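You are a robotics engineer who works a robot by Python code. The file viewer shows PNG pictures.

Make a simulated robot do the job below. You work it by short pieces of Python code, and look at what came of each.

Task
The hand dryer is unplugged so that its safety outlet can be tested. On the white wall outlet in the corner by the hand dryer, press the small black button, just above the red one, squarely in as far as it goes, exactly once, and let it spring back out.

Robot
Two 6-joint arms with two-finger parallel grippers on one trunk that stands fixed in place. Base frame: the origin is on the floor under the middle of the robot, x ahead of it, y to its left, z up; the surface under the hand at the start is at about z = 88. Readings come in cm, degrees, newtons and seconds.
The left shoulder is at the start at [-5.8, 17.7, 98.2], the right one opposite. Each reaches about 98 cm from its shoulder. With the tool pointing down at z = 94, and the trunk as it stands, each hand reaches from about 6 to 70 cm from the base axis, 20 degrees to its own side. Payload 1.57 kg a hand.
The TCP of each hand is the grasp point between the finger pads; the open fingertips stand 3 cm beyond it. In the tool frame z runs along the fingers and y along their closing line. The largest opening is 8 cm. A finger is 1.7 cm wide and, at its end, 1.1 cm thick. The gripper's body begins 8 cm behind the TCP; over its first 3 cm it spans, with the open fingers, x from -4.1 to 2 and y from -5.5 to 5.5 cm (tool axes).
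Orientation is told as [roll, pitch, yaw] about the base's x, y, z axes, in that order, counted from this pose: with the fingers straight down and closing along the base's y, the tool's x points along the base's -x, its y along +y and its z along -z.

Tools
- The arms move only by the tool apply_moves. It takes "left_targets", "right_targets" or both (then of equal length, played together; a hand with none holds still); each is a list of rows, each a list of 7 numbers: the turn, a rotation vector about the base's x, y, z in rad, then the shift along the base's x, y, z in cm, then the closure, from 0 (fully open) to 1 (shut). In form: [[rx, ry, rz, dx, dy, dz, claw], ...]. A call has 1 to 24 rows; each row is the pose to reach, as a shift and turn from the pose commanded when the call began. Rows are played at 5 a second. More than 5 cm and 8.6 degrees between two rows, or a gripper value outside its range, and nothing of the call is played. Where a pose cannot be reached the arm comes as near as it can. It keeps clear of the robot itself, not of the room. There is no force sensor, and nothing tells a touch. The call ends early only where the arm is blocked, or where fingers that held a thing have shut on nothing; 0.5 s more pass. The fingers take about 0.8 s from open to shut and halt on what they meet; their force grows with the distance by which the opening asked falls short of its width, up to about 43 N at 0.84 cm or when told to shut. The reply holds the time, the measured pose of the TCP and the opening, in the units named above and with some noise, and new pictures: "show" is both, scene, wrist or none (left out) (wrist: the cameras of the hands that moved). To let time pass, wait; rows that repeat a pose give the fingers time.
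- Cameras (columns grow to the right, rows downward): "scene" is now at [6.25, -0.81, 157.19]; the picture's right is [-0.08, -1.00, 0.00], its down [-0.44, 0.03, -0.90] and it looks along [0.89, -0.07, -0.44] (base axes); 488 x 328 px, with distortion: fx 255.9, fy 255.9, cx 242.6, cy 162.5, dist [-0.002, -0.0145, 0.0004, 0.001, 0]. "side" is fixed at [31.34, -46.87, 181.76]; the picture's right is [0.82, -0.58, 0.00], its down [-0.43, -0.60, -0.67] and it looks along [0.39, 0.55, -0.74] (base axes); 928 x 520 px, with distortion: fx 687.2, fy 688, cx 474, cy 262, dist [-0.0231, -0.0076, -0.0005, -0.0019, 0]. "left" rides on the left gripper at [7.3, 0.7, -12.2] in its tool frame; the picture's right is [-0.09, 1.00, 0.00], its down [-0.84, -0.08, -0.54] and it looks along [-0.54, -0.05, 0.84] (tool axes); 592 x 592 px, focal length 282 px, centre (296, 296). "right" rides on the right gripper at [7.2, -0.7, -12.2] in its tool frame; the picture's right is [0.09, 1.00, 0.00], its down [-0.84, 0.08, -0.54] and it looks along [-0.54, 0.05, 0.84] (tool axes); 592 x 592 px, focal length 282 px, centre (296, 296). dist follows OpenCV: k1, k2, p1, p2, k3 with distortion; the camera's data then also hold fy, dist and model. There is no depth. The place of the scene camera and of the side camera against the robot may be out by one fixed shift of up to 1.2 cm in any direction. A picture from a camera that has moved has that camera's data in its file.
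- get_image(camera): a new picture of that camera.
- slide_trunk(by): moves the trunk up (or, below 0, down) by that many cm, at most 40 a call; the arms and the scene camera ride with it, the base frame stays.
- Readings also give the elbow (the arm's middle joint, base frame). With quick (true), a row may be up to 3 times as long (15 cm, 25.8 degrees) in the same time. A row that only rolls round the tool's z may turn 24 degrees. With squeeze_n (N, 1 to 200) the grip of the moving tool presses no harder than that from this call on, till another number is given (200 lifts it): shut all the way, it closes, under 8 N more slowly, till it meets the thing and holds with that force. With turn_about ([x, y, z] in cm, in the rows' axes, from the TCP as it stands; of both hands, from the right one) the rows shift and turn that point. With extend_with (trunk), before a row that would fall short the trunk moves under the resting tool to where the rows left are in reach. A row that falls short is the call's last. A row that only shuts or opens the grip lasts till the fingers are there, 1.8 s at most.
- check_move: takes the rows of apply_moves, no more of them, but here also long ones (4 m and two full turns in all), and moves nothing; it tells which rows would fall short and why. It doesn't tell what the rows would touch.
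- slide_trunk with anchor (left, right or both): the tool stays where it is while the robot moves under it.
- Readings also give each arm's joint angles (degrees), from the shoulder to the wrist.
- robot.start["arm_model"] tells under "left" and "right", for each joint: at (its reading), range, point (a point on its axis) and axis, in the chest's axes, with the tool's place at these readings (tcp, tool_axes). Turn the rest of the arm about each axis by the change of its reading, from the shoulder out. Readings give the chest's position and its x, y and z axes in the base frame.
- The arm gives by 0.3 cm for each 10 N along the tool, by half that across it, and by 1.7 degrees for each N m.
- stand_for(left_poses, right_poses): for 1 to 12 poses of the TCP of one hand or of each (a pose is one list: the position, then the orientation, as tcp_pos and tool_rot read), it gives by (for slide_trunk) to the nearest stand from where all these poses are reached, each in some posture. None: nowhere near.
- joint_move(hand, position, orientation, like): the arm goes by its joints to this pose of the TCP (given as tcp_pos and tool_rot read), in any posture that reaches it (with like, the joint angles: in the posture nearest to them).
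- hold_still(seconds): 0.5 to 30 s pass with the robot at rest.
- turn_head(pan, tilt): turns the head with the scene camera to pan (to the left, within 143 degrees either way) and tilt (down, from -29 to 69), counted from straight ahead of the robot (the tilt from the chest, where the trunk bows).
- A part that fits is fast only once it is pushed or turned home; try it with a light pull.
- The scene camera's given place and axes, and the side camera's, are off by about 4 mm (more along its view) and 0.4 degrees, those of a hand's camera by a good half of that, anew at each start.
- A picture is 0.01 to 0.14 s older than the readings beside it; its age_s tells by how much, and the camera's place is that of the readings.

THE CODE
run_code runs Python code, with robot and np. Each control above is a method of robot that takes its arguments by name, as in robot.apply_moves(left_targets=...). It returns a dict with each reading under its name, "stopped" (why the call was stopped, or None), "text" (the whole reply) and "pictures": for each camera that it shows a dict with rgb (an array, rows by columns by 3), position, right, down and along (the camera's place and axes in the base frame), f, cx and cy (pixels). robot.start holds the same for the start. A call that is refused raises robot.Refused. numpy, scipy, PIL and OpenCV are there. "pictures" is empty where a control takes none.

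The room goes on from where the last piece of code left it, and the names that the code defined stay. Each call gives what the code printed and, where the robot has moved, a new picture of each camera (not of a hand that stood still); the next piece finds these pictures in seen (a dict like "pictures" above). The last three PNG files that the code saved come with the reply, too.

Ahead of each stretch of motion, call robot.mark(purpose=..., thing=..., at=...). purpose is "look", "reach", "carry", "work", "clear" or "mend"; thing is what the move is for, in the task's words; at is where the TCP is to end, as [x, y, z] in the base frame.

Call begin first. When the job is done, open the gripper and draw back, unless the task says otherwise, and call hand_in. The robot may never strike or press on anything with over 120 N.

Request:
begin()

```text
The code runs in /workdir/runs/start0.
clock: 0.0
left_tcp_pos: [25.17, 13.67, 122.03]
left_tool_rot: [0.0, 0.0, 0.0]
left_grip_width: 8.0
left_joint angles: [-9.5, -20.6, 0.0, 55.7, -1.4, 81.5, 9.6]
left_elbow: [-12.62, 19.94, 131.86]
right_tcp_pos: [48.31, -17.73, 122.02]
right_tool_rot: [0.0, 0.0, 0.0]
right_grip_width: 8.01
right_joint angles: [0.0, 24.0, 0.0, 45.7, 0.0, 81.4, 0.0]
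right_elbow: [12.66, -17.75, 127.05]
trunk travel left (down, up): [-26.5, 6.3]
chest position: [-8.73, -0.06, 98.58]
chest axes: [[0.9887, 0.0, -0.1499], [0.0, 1.0, 0.0], [0.1499, 0.0, 0.9887]]
head pan, tilt: [-4.5, 26.2]
at 0 s; pictures: scene, right, left, side
```

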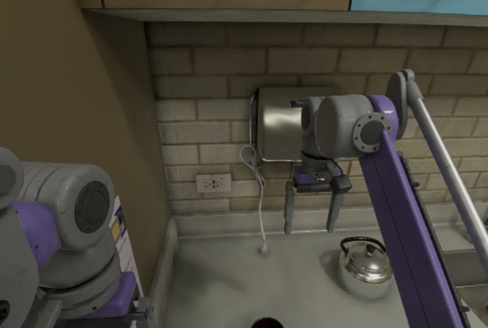

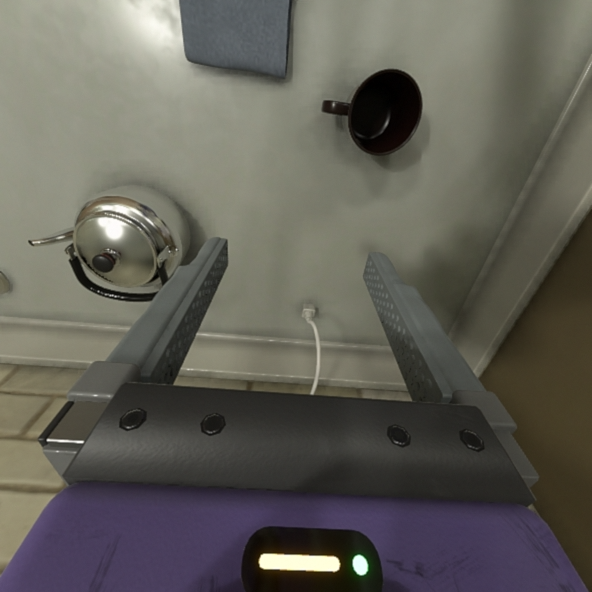

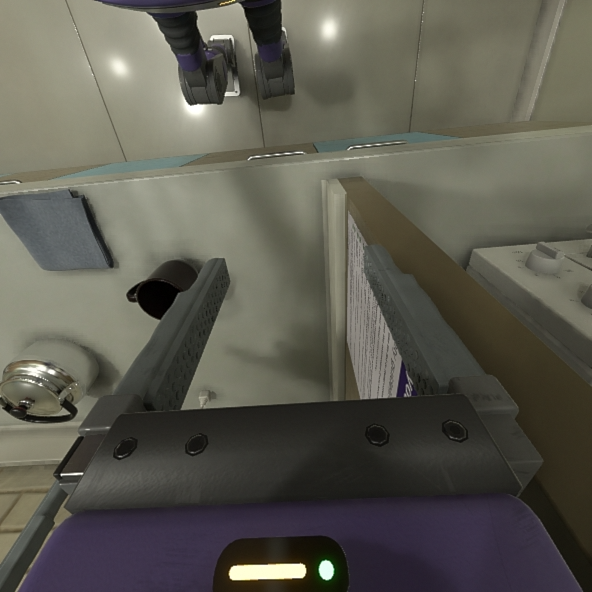

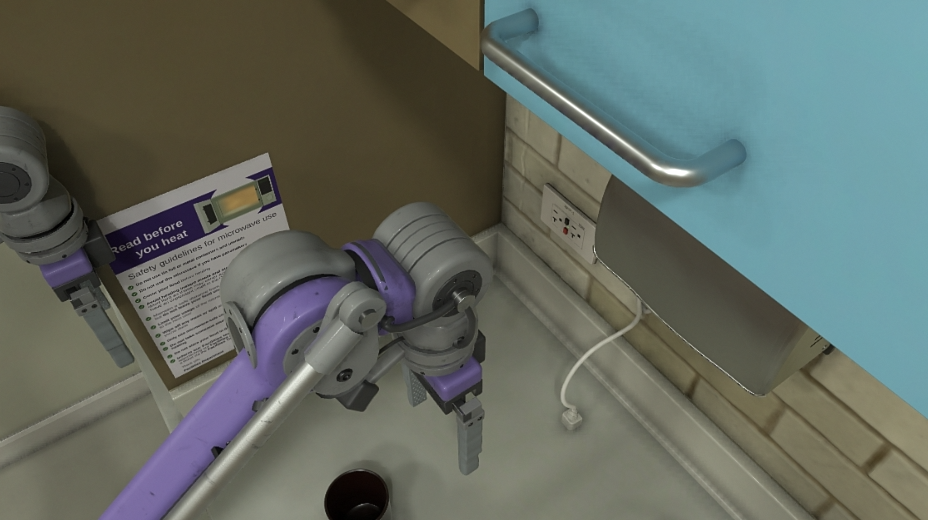

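```python
from PIL import Image
import cv2, json
S=robot.start
print(S.keys())
for k,v in S['pictures'].items():
    print(k,{a:(b if a!='rgb' else b.shape) for a,b in v.items()})
print(S['arm_model'])
def crop(p,c,r,s,name):
    im=Image.fromarray(p['rgb']).crop((c[0]-r,c[1]-r,c[0]+r,c[1]+r)).resize((2*r*s,2*r*s),Image.BICUBIC); im.save(name)
crop(S['pictures']['scene'],(214,183),30,14,'a.png')
crop(S['pictures']['side'],(568,225),50,9,'b.png')
```

```text
dict_keys(['stopped', 'text', 'clock', 'left_tcp_pos', 'left_tool_rot', 'left_grip_width', 'left_joint angles', 'left_elbow', 'right_tcp_pos', 'right_tool_rot', 'right_grip_width', 'right_joint angles', 'right_elbow', 'trunk travel left (down, up)', 'chest position', 'chest axes', 'head pan, tilt', 'pictures', 'arm_model'])
scene {'position': array([  6.25,  -0.81, 157.19]), 'right': array([-0.0788, -0.9969,  0.    ]), 'down': array([-0.4409,  0.0349, -0.8969]), 'along': array([ 0.8941, -0.0707, -0.4422]), 'f': 255.9, 'cx': 242.6, 'cy': 162.5, 'fy': 255.9, 'dist': array([-0.002 , -0.0145,  0.0004,  0.001 ,  0.    ]), 'model': 'radial', 'age_s': 0.027, 'rgb': (328, 488, 3)}
right {'position': array([ 41.11, -18.33, 134.13]), 'right': array([-9.210e-02,  9.958e-01,  6.000e-04]), 'down': array([0.8359, 0.077 , 0.5435]), 'along': array([ 0.5411,  0.0506, -0.8394]), 'f': 282.0, 'cx': 296.0, 'cy': 296.0, 'age_s': 0.05, 'rgb': (592, 592, 3)}
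left {'position': array([ 17.99,  14.48, 134.11]), 'right': array([ 0.0923,  0.9958, -0.001 ]), 'down': array([ 0.8365, -0.0769,  0.5427]), 'along': array([ 0.5403, -0.051 , -0.8399]), 'f': 282.0, 'cx': 296.0, 'cy': 296.0, 'age_s': 0.03, 'rgb': (592, 592, 3)}
side {'position': array([ 31.34, -46.87, 181.76]), 'right': array([ 0.8156, -0.5786,  0.    ]), 'down': array([-0.4292, -0.605 , -0.6707]), 'along': array([ 0.3881,  0.547 , -0.7418]), 'f': 687.2, 'cx': 474.0, 'cy': 262.0, 'fy': 688.0, 'dist': array([-0.0231, -0.0076, -0.0005, -0.0019,  0.    ]), 'model': 'radial', 'age_s': 0.082, 'rgb': (520, 928, 3)}
{'left': {'at': [-9.5, -20.62, 0.0, 55.69, -1.44, 81.5, 9.61], 'range': [[-129.0, 129.0], [-52.0, 84.0], [0.0, 0.0], [28.0, 167.0], [-164.0, 164.0], [-115.0, 115.0], [-172.0, 172.0]], 'point': [[3.0, 17.66, -16.19], [3.0, 17.66, 0.0], [-0.58, 18.25, 9.64], [-8.92, 19.65, 32.12], [16.89, 15.33, 49.98], [26.75, 13.68, 49.98], [27.73, 13.68, 43.55]], 'axis': [[0.0, 0.0, 1.0], [0.0, 0.0, 0.0], [0.0, 0.0, 0.0], [0.0, 0.0, 0.0], [-0.9863, 0.165, 0.0], [0.165, 0.986, 0.0251], [-0.1499, -0.0001, 0.9887]], 'slides': [False, False, False, False, False, False, False], 'tcp': [30.05, 13.68, 28.23], 'tool_axes': [[-0.9887, 0.0, -0.1499], [0.0, 1.0, 0.0001], [0.1499, 0.0001, -0.9887]]}, 'right': {'at': [0.0, 23.99, 0.0, 45.72, 0.0, 81.38, 0.0], 'range': [[-129.0, 129.0], [-52.0, 84.0], [0.0, 0.0], [28.0, 167.0], [-164.0, 164.0], [-115.0, 115.0], [-172.0, 172.0]], 'point': [[3.0, -17.66, -16.19], [3.0, -17.66, 0.0], [7.19, -17.66, 9.41], [16.95, -17.66, 31.36], [39.63, -17.66, 53.47], [49.63, -17.66, 53.47], [50.61, -17.66, 47.05]], 'axis': [[0.0, 0.0, -1.0], [0.0, 0.0, 0.0], [0.0, 0.0, 0.0], [0.0, 0.0, 0.0], [1.0, -0.0001, 0.0], [0.0001, 1.0, 0.0], [0.1498, -0.0001, -0.9887]], 'slides':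 [False, False, False, False, False, False, False], 'tcp': [52.93, -17.66, 31.72], 'tool_axes': [[-0.9887, 0.0001, -0.1498], [0.0001, 1.0, 0.0], [0.1498, -0.0001, -0.9887]]}}
at 0 s; pictures: a.png, b.png
```

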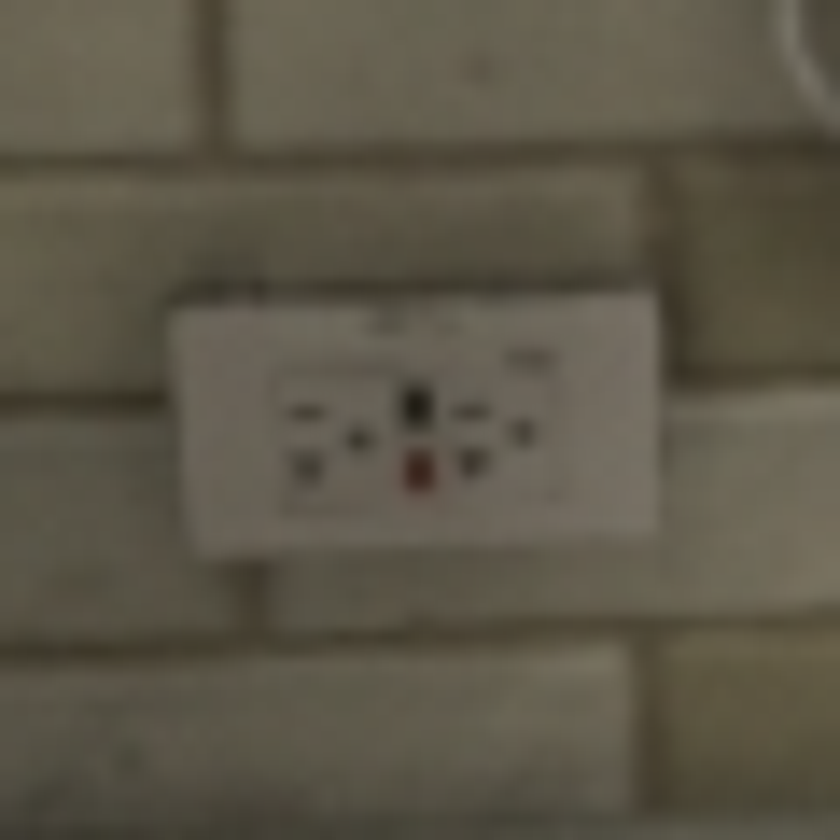

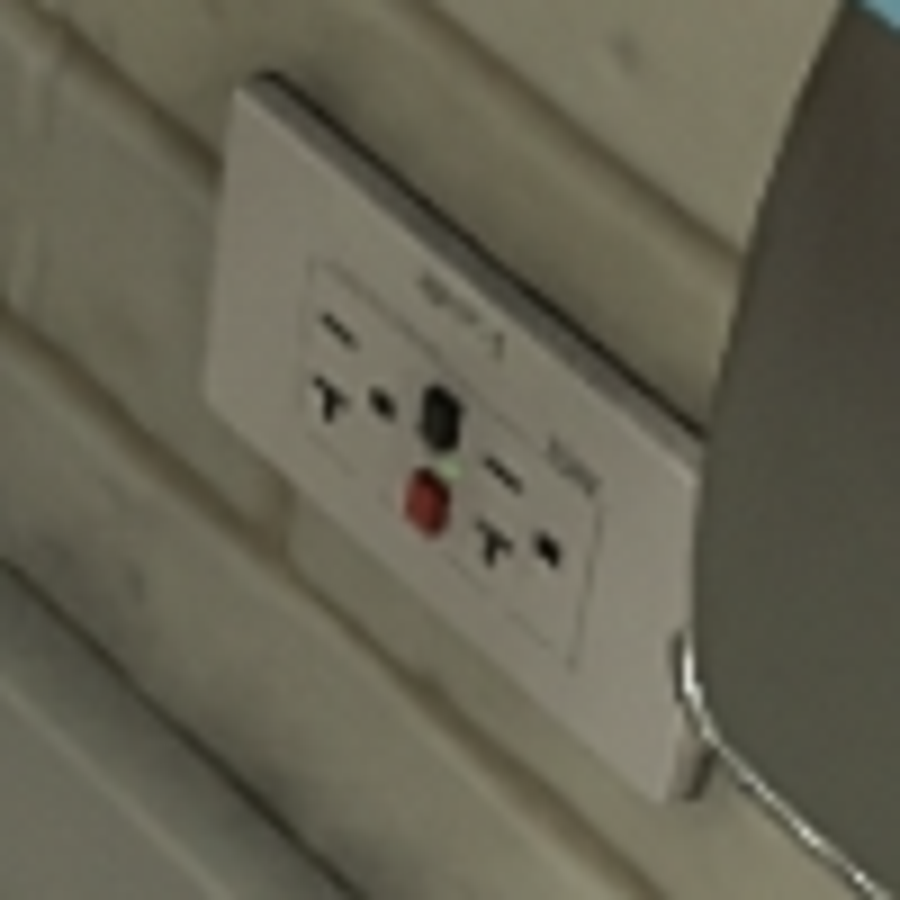

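```python
from scipy.spatial.transform import Rotation as Rot
def ray(p,u,v):
    K=np.array([[p['f'],0,p['cx']],[0,p.get('fy',p['f']),p['cy']],[0,0,1.]])
    d=np.array(p.get('dist',np.zeros(5)),float)
    x,y=cv2.undistortPoints(np.array([[[u,v]]],float),K,d)[0,0]
    r=x*np.array(p['right'])+y*np.array(p['down'])+np.array(p['along'])
    return np.array(p['position'],float),r/np.linalg.norm(r)
def tri(rays):
    A=np.zeros((3,3));b=np.zeros(3)
    for o,d in rays:
        M=np.eye(3)-np.outer(d,d);A+=M;b+=M@o
    X=np.linalg.solve(A,b)
    return X,[round(float(np.linalg.norm(np.cross(X-o,d))),2) for o,d in rays]
def proj(p,X):
    d=np.array(X,float)-p['position']
    c=np.array([d@p['right'],d@p['down'],d@p['along']])
    K=np.array([[p['f'],0,p['cx']],[0,p.get('fy',p['f']),p['cy']],[0,0,1.]])
    return cv2.projectPoints(c.reshape(1,3),np.zeros(3),np.zeros(3),K,np.array(p.get('dist',np.zeros(5)),float))[0][0,0]
def hit(p,u,v,ax,val):
    o,d=ray(p,u,v); return o+d*(val-o[ax])/d[ax]
sc=S['pictures']['scene'];sd=S['pictures']['side'];rp=S['pictures']['right'];lp=S['pictures']['left']
A=lambda x,y:(184+x/14-.5,153+y/14-.5)
B=lambda x,y:(518+x/9-.5,175+y/9-.5)
for n,a,b in [('black',(416,408),(438,422)),('red',(419,472),(424,505)),('TL',(170,308),(240,88)),('BL',(197,558),(207,400)),('BR',(657,535),(668,803)),('gndL',(358,439),(383,405)),('gndR',(523,433),(546,549))]:
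    print(n,tri([ray(sc,*A(*a)),ray(sd,*B(*b))]))
print('plug',tri([ray(sc,264,250),ray(sd,571,419),ray(rp,309,312),ray(lp,204,397)]))
print('dryer front bottom left',tri([ray(sc,263,160),ray(sd,598,258)]))
for uv in [(345,179),(362,178),(328,181)]: print('panel end',hit(lp,*uv,2,88),hit(lp,*uv,2,95))
print('corner',tri([ray(sc,172,216),ray(sd,500,226)]))
print('mug',tri([ray(rp,385,112),ray(sd,357,497)]))
print('kettle',tri([ray(rp,103,262),ray(sc,370,248)]))
Image.fromarray(sc['rgb']).resize((1464,984),Image.BICUBIC).save('a.png')
```

```text
black (array([ 83.2647083 ,   3.28076319, 112.08332375]), [0.03, 0.03])
red (array([ 83.20739104,   3.2849904 , 110.25202949]), [0.05, 0.05])
TL (array([ 83.61969718,   9.07364363, 114.90896606]), [0.09, 0.09])
BL (array([ 83.53204637,   9.00897632, 107.83511274]), [0.01, 0.01])
BR (array([ 83.67491224,  -2.56365826, 107.8857058 ]), [0.03, 0.03])
gndL (array([ 83.48579817,   4.77398022, 111.13749202]), [0.03, 0.03])
gndR (array([ 83.44002881,   0.69848507, 111.17154424]), [0.0, 0.0])
plug (array([ 72.93308652, -13.19992608,  89.94517824]), [0.55, 0.16, 0.38, 0.36])
dryer front bottom left (array([ 73.15494697, -12.18211553, 124.57169225]), [0.13, 0.13])
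panel end [27.04890327 21.14322914 88.        ] [25.67366313 20.13167841 95.        ]
panel end [27.14429888 23.73627649 88.        ] [25.75457664 22.33107295 95.        ]
panel end [27.09827729 18.53601637 88.        ] [25.71554164 17.92026893 95.        ]
corner (array([83.65605533, 19.11403266, 98.00158723]), [0.0, 0.0])
mug (array([40.14737174, -8.62809638, 97.10885904]), [0.09, 0.09])
kettle (array([ 59.64632629, -42.33833049, 100.96586872]), [0.46, 0.46])
at 0 s; pictures: a.png
```

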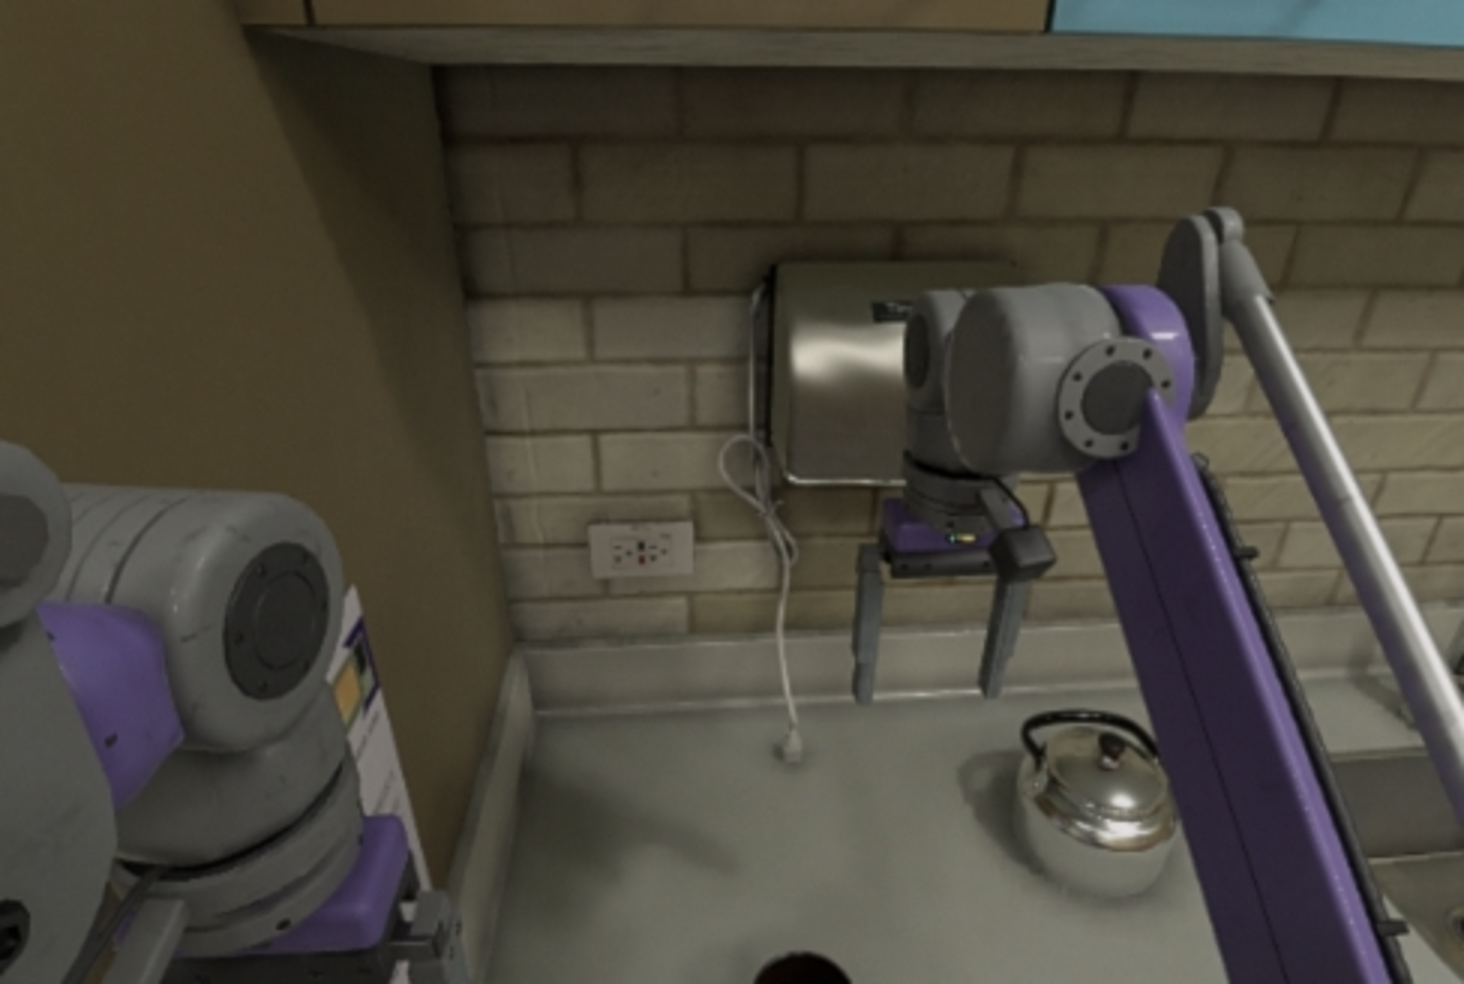

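```python
def ease(n):
    t=np.arange(1,n+1)/n
    return 0.5-0.5*np.cos(np.pi*t)
p0=np.array(S['right_tcp_pos']); p1=np.array([71.0,3.3,112.3])
s=ease(20)
rows=[[0,-np.pi/2*a,0,*((p1-p0)*a),min(1,1.4*a)] for a in s]
print(robot.check_move(right_targets=rows)['text'])
rows2=rows+[[0,-np.pi/2,0,*(p1-p0+[d,0,0]),1] for d in (4,8,11)]
print(robot.check_move(right_targets=rows2)['text'])
print(robot.stand_for(right_poses=[[71,3.3,112.3,0,-90,0],[81.5,3.3,112.3,0,-90,0]])['text'])
crop(sd,(455,425),60,8,'a.png')
crop(sd,(105,325),60,8,'b.png')
crop(rp,(200,280),60,8,'c.png')
```

```text
every row is in reach
every row is in reach
by: 0.0
at 0 s; pictures: scene, side, a.png, b.png, c.png
```

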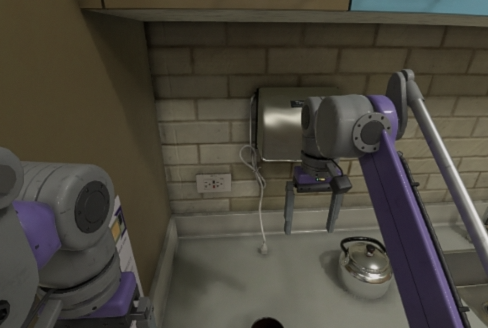

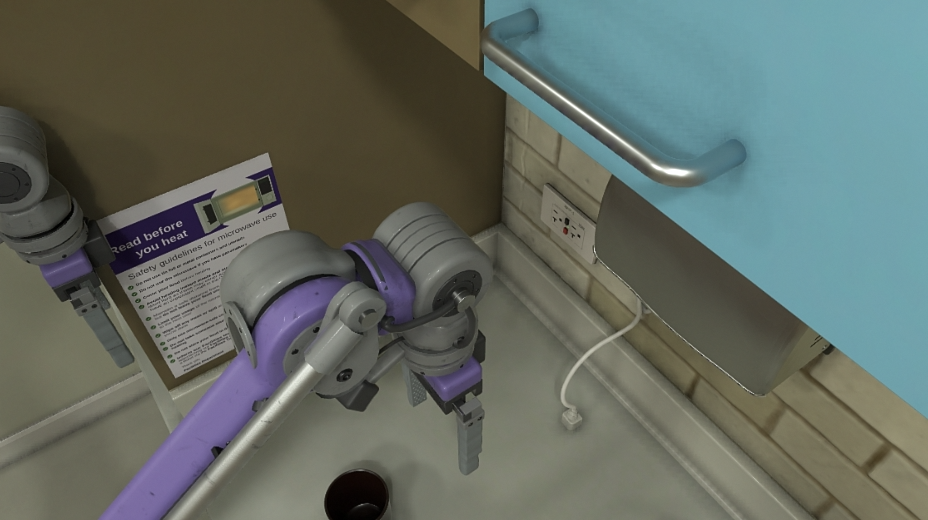

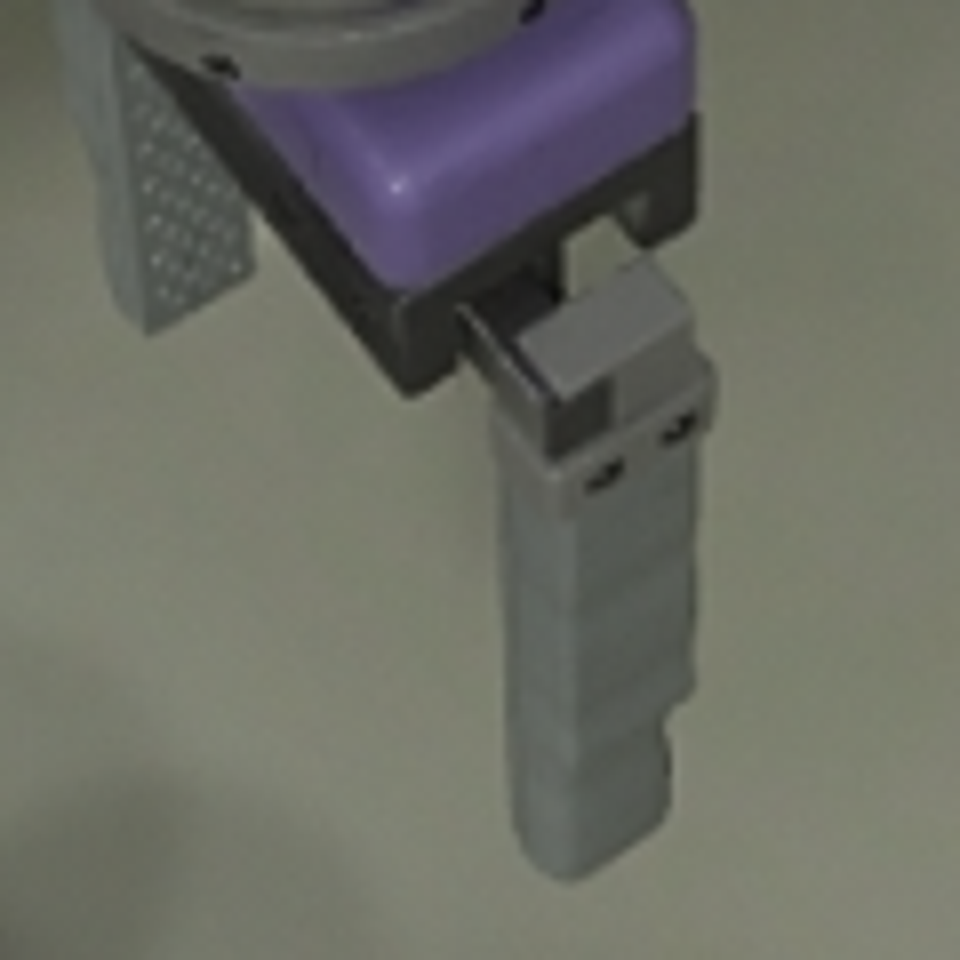

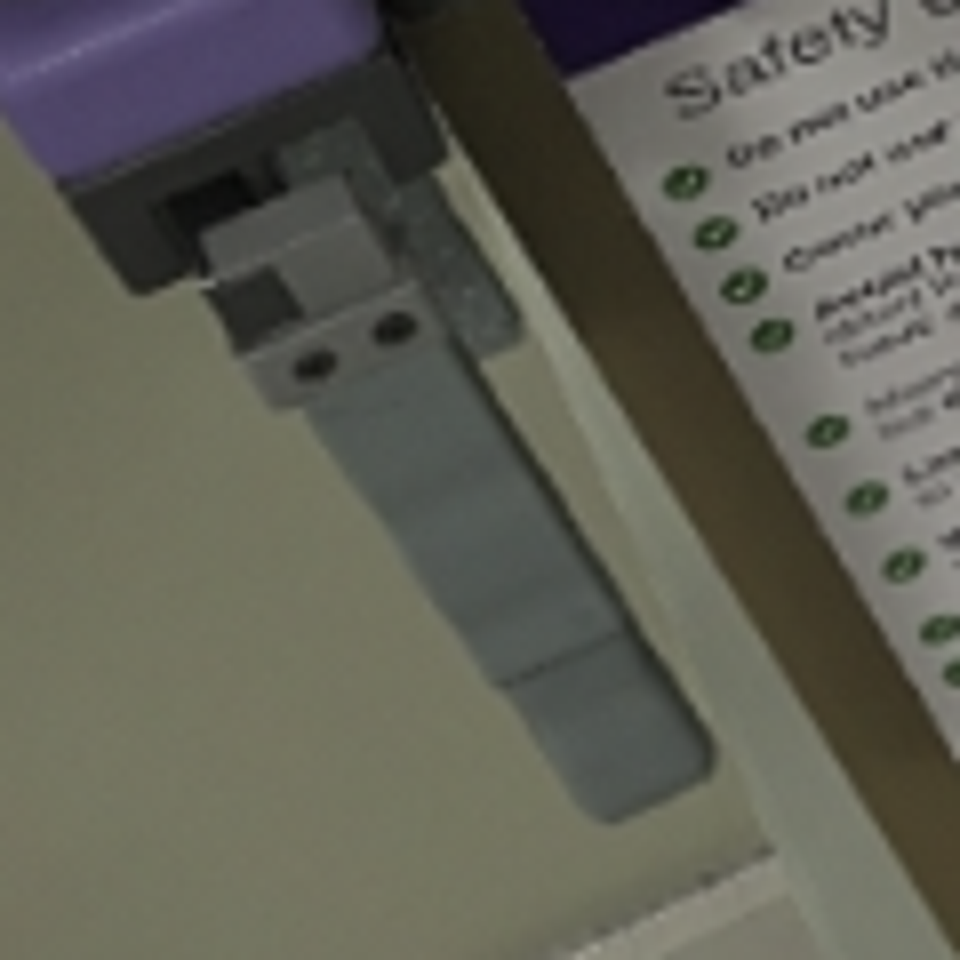

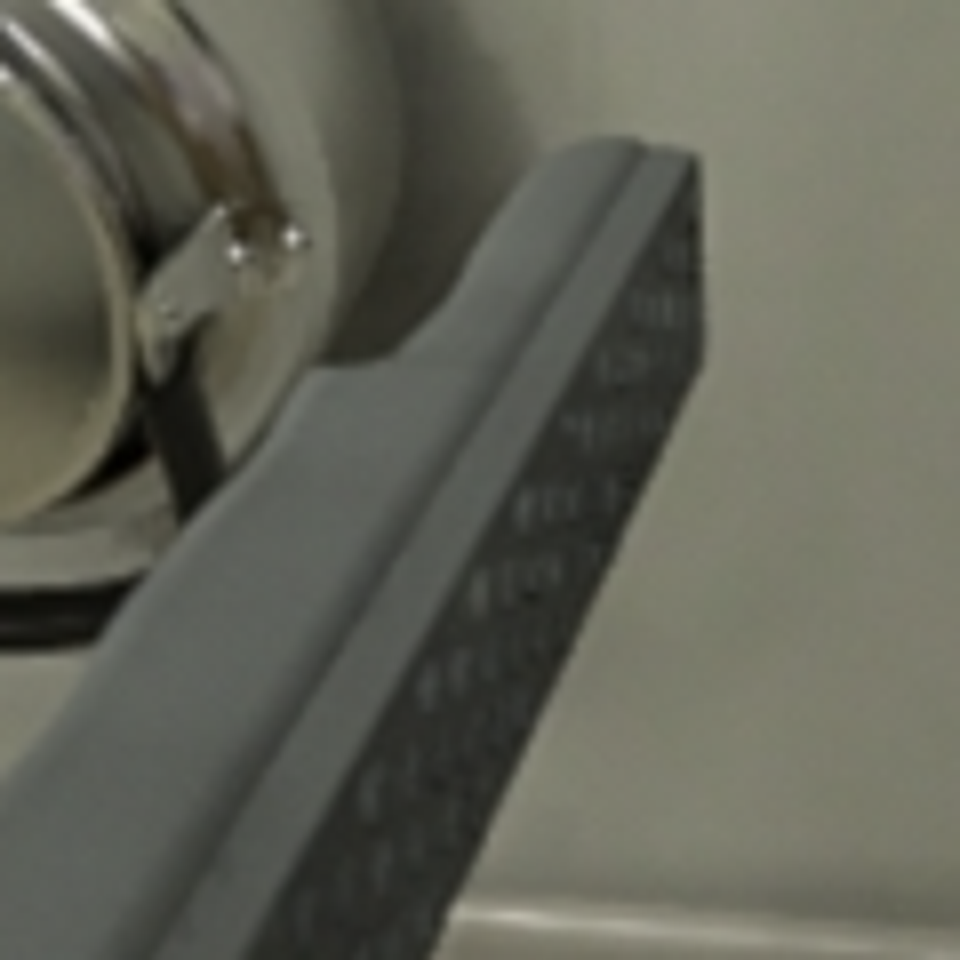

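```python
robot.mark(purpose="reach",thing="small black button on the white wall outlet",at=[71.0,3.3,112.3])
r1=robot.apply_moves(right_targets=rows,show="both")
print(r1['text'])
cmd=p1.copy()
w1=robot.get_image(camera="right")['pictures']['right']
print({a:b for a,b in w1.items() if a!='rgb'})
c=proj(w1,[83.25,3.28,112.08]);print(c)
c1=(int(c[0]),int(c[1])-10)
crop(w1,c1,80,6,'a.png')
```

```text
clock: 4.5
left_tcp_pos: [25.16, 13.67, 122.03]
left_tool_rot: [0.0, 0.0, 0.0]
left_grip_width: 8.0
left_joint angles: [-9.5, -20.6, 0.0, 55.7, -1.4, 81.5, 9.6]
left_elbow: [-12.62, 19.94, 131.86]
right_tcp_pos: [71.02, 3.57, 112.37]
right_tool_rot: [22.1, -89.8, -22.0]
right_grip_width: 0.0
right_joint angles: [-22.0, 27.0, 0.0, 105.1, -111.6, 23.4, 110.1]
right_elbow: [13.29, -11.5, 126.44]
right joints allow a turn about the tool's z of: [60.0, -280.0]
trunk travel left (down, up): [-26.5, 6.3]
chest position: [-8.74, -0.06, 98.58]
chest axes: [[0.9887, 0.0, -0.1499], [0.0, 1.0, 0.0], [0.1499, 0.0, 0.9887]]
head pan, tilt: [-4.5, 26.2]
{'position': array([ 58.77,   2.78, 105.11]), 'right': array([-0.002 ,  0.9958, -0.0921]), 'down': array([-0.5402,  0.0765,  0.8381]), 'along': array([0.8416, 0.0514, 0.5377]), 'f': 282.0, 'cx': 296.0, 'cy': 296.0, 'age_s': 0.055}
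[293.76724984 211.03514329]
at 4 s; pictures: scene, right, side, a.png
```

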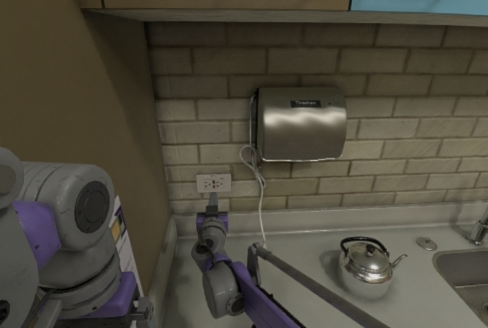

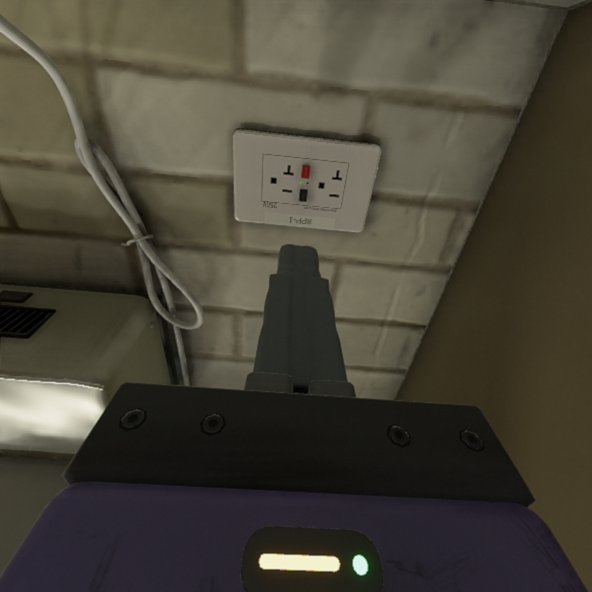

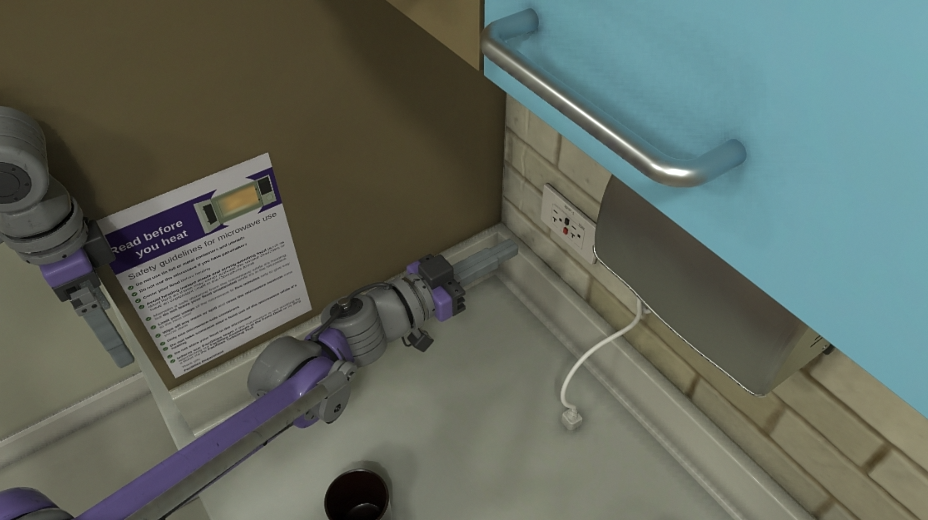

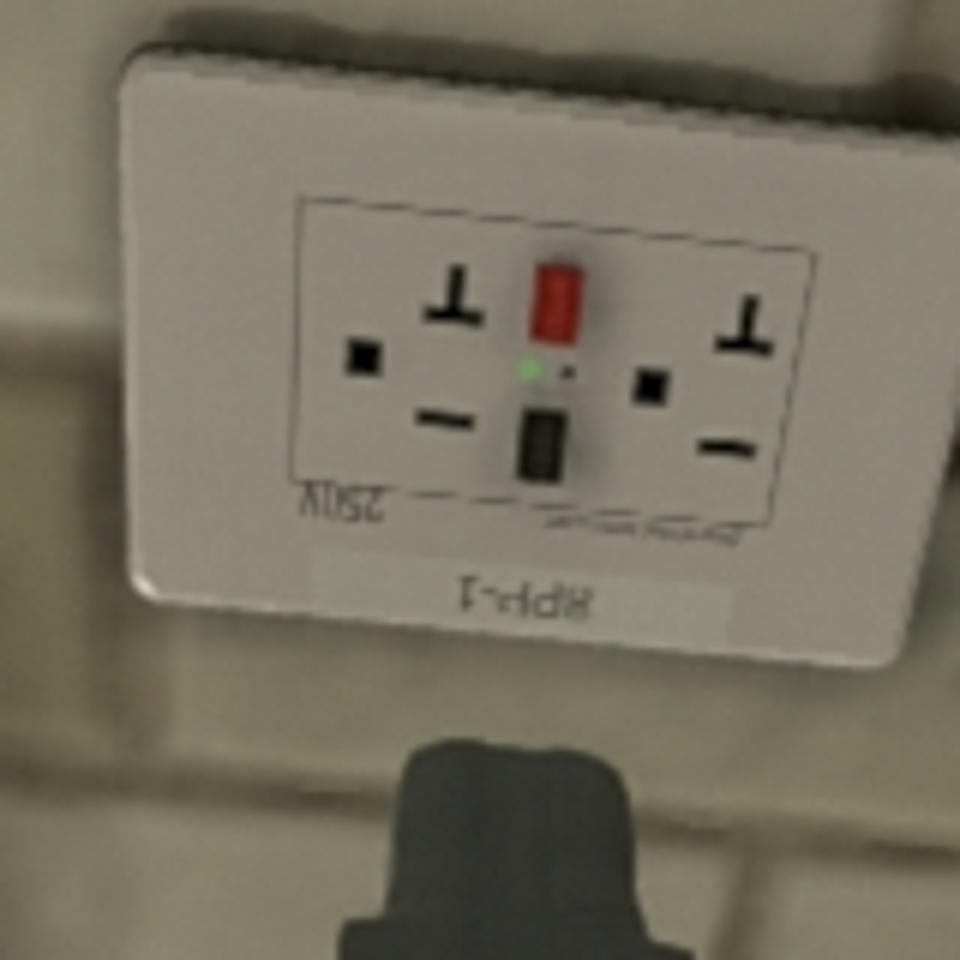

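```python
def avg(cam,n=6):
    ps=[robot.get_image(camera=cam)['pictures'][cam] for _ in range(n)]
    q=dict(ps[-1]); q['rgb']=np.mean([p['rgb'] for p in ps],0).round().astype(np.uint8)
    for k in ('position','right','down','along'): q[k]=np.mean([p[k] for p in ps],0)
    return q
w1=avg('right');sc1=avg('scene');sd1=avg('side')
print(w1['position'],w1['along'],sc1['position'])
def cropm(p,c,r,s,name,pts=(),gain=1.0):
    im=Image.fromarray(np.clip(p['rgb']*gain,0,255).astype(np.uint8)).crop((c[0]-r,c[1]-r,c[0]+r,c[1]+r)).resize((2*r*s,2*r*s),Image.BICUBIC)
    a=np.array(im)
    for X in pts:
        u,v=proj(p,X); cv2.circle(a,(int((u-c[0]+r+.5)*s),int((v-c[1]+r+.5)*s)),3,(0,255,255),-1)
    Image.fromarray(a).save(name)
t=np.array(r1['right_tcp_pos'])
tips=[t+[3,a,b] for a in(-1.1,0,1.1) for b in(-.85,.85)]
cropm(sc1,(214,195),30,15,'a.png',tips,1.5)
cropm(sd1,(530,240),60,8,'b.png',tips,1.4)
cropm(w1,(302,210),60,8,'c.png',tips,1.4)
```

```text
[ 58.77   2.78 105.11] [0.8416 0.0514 0.5377] [  6.24  -0.81 157.19]
at 4 s; pictures: a.png, b.png, c.png
```

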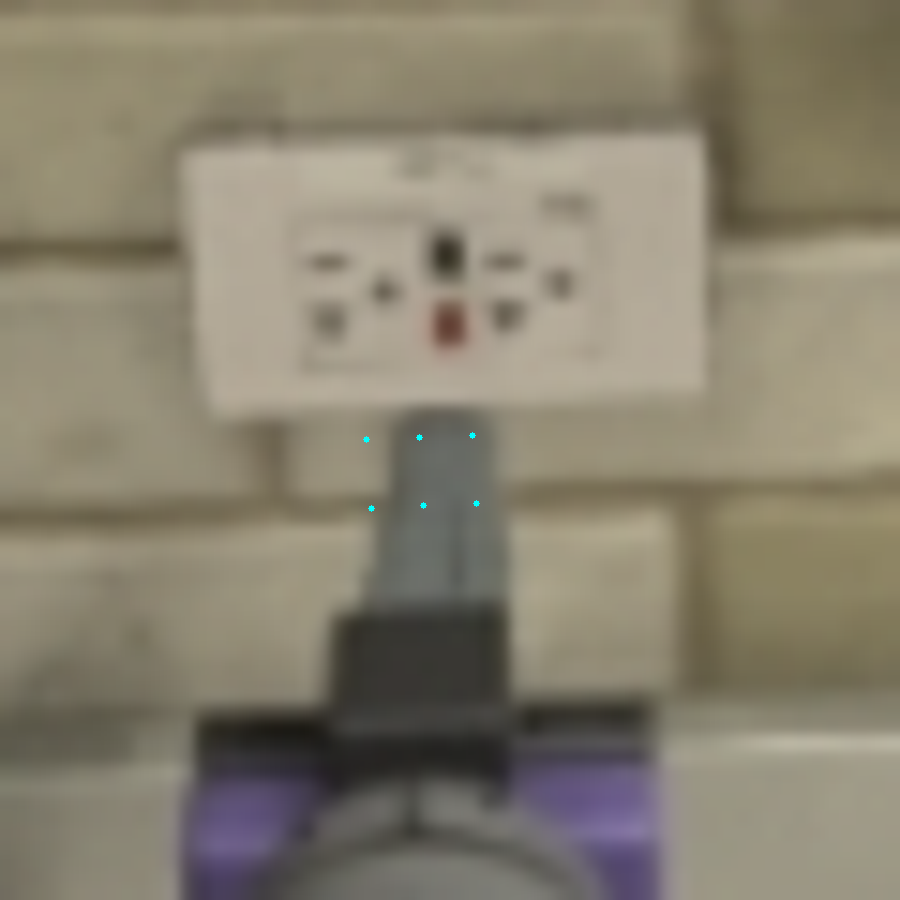

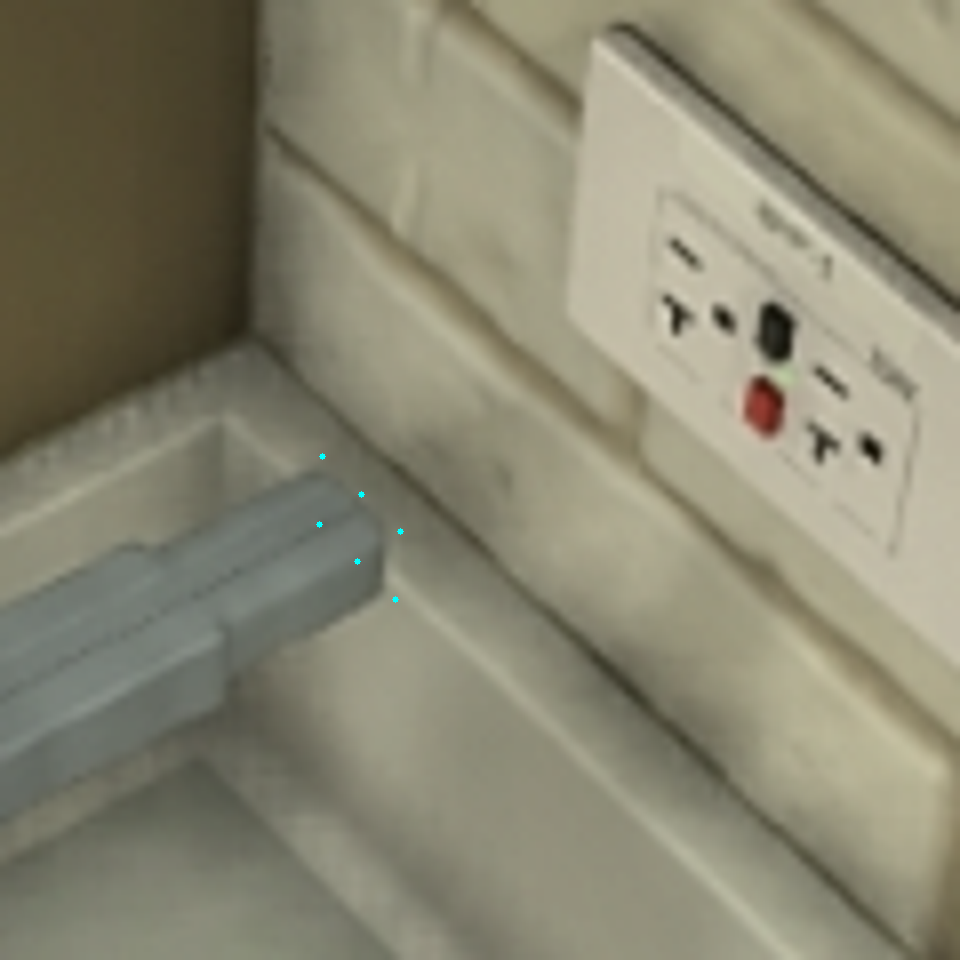

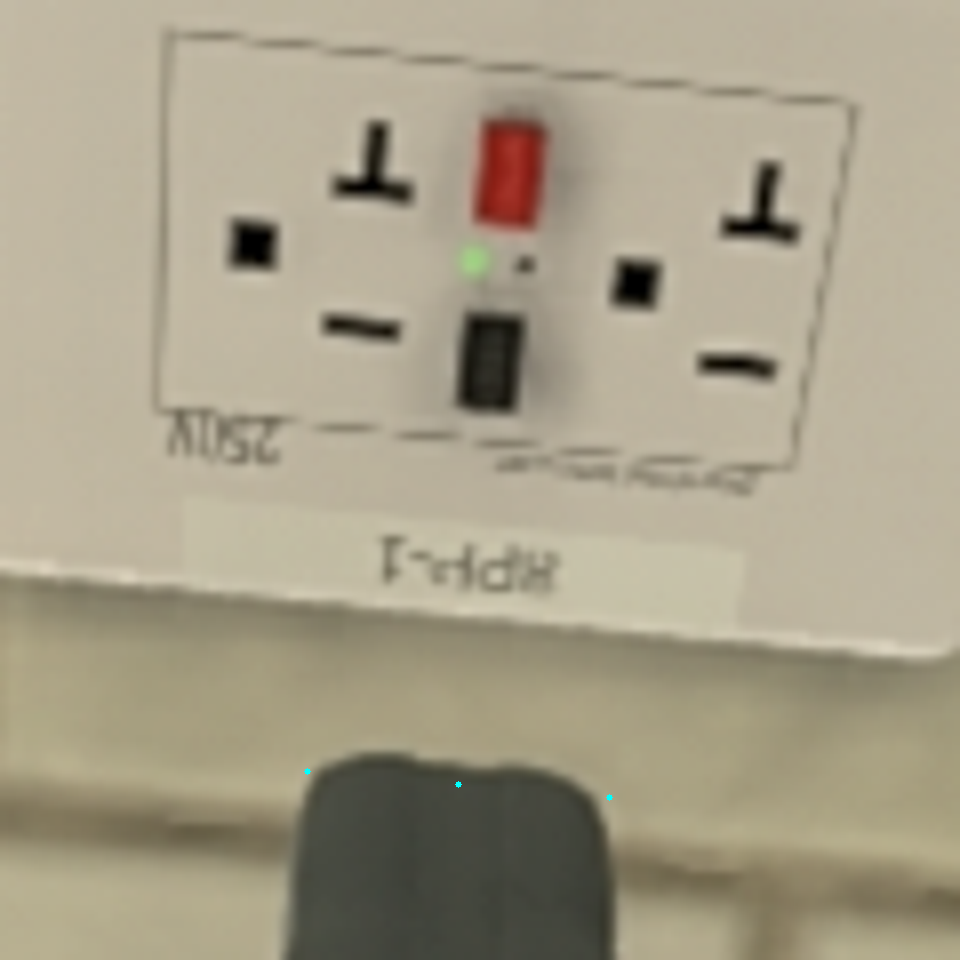

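```python
def px(c,r,s): return lambda x,y:(c[0]-r+x/s-.5,c[1]-r+y/s-.5)
A1=px((214,195),30,15);B1=px((530,240),60,8);C1=px((302,210),60,8)
T,e=tri([ray(sc1,*A1(443,407)),ray(sd1,*B1(350,497))]);print(T,e)
off=t+[3,0,.85]-T;print('off',off)
F={'black':((447,257),(772,335),(490,367)),'red':((450,326),(760,410),(510,180)),'gL':((385,291),(724,319),(637,284)),'gR':((561,284),(871,448),(253,244)),'sL':((327,262),(684,252),(737,366)),'sR':((505,260),(831,380),(361,328))}
def shifted(p,o):
    q=dict(p);q['position']=p['position']+o;return q
for n,(a,b,c) in F.items():
    X,e=tri([ray(sc1,*A1(*a)),ray(sd1,*B1(*b))])
    Y,e2=tri([ray(shifted(sc1,off),*A1(*a)),ray(shifted(sd1,off),*B1(*b)),ray(w1,*C1(*c))])
    print(n,(X+off).round(2),e,Y.round(2),e2,hit(w1,*C1(*c),0,Y[0]).round(2))
print('tip in wrist',hit(w1,*C1(460,766),0,t[0]+3)-t)
for q in [(170,33),(856,104),(793,467),(157,412)]: print(hit(w1,*C1(*q),0,84).round(2))
for q in [(483,119),(547,124),(536,231),(474,224),(465,312),(526,317),(515,414),(457,408)]: print('btn',hit(w1,*C1(*q),0,83.8).round(2))
```

```text
[ 73.22390124   2.93190024 114.33562026] [0.12, 0.12]
off [ 0.79609876  0.63809976 -1.11562026]
black [ 84.     3.89 111.01] [0.02, 0.02] [ 84.09   3.94 110.92] [0.05, 0.04, 0.03] [ 84.09   3.95 110.9 ]
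red [ 83.96   3.9  109.15] [0.05, 0.05] [ 84.07   3.95 109.04] [0.08, 0.06, 0.04] [ 84.07   3.96 109.01]
gL [ 84.25   5.39 110.04] [0.0, 0.0] [ 84.32   5.43 109.97] [0.04, 0.02, 0.03] [ 84.32   5.45 109.95]
gR [ 84.27   1.33 110.03] [0.01, 0.01] [ 84.34   1.34 109.96] [0.03, 0.04, 0.04] [ 84.34   1.32 109.93]
sL [ 84.26   6.65 110.83] [0.05, 0.05] [ 84.35   6.68 110.73] [0.07, 0.06, 0.04] [ 84.35   6.66 110.7 ]
sR [ 84.33   2.59 110.7 ] [0.0, 0.0] [ 84.33   2.57 110.69] [0.02, 0.03, 0.05] [ 84.33   2.53 110.67]
tip in wrist [ 3.         -0.00660098 -0.99148726]
[ 84.     0.41 107.95]
[ 84.     7.39 107.96]
[ 84.     7.4  111.63]
[ 84.     0.38 111.68]
btn [ 83.8    3.61 108.42]
btn [ 83.8    4.27 108.41]
btn [ 83.8    4.27 109.43]
btn [ 83.8    3.62 109.42]
btn [ 83.8    3.62 110.3 ]
btn [ 83.8    4.27 110.29]
btn [ 83.8    4.26 111.3 ]
btn [ 83.8    3.63 111.29]
at 4 s; pictures: none, as the robot has not moved
```

```python
robot.mark(purpose="reach",thing="small black button on the white wall outlet",at=[78.0,3.95,111.1])
d=np.array([78.0,3.95,111.1])-t+[0,0.1,0]
r2=robot.apply_moves(right_targets=[[0,0,0,*(d*a),1] for a in ease(8)])
cmd=cmd+d;print(cmd);print(r2['text'])
t2=np.array(r2['right_tcp_pos'])
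w2=avg('right');sc2=avg('scene');sd2=avg('side')
print(w2['position'],w2['along'],w2['right'])
tips=[t2+[3,a,b] for a in(-1.1,0,1.1) for b in(-.85,.85)]
btn=[[84.05,3.95,110.9],[84.05,3.95,109.02],[84.33,5.45,109.95],[84.33,1.32,109.93]]
cropm(shifted(sc2,off),(214,195),30,15,'a.png',tips,1.5)
cropm(shifted(sd2,off),(560,228),40,12,'b.png',tips+btn,1.4)
cropm(w2,(300,225),60,8,'c.png',tips+btn,1.4)
```

```text
[ 77.98   3.78 111.03]
clock: 6.6
left_tcp_pos: [25.17, 13.67, 122.03]
left_tool_rot: [0.0, 0.0, 0.0]
left_grip_width: 8.0
left_joint angles: [-9.5, -20.6, 0.0, 55.7, -1.4, 81.5, 9.6]
left_elbow: [-12.62, 19.94, 131.86]
right_tcp_pos: [77.96, 3.69, 111.06]
right_tool_rot: [17.0, -89.7, -16.9]
right_grip_width: 0.0
right_joint angles: [-19.9, 39.0, 0.0, 98.2, -113.4, 21.5, 112.0]
right_elbow: [18.29, -10.63, 121.46]
right joints allow a turn about the tool's z of: [60.0, -280.0]
trunk travel left (down, up): [-26.5, 6.3]
chest position: [-8.73, -0.06, 98.58]
chest axes: [[0.9887, 0.0, -0.1499], [0.0, 1.0, 0.0], [0.1499, 0.0, 0.9887]]
head pan, tilt: [-4.5, 26.2]
[ 65.85   3.14 103.9 ] [0.8423 0.0505 0.5367] [-0.0011  0.9958 -0.0921]
at 7 s; pictures: scene, right, side, a.png, b.png, c.png
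```

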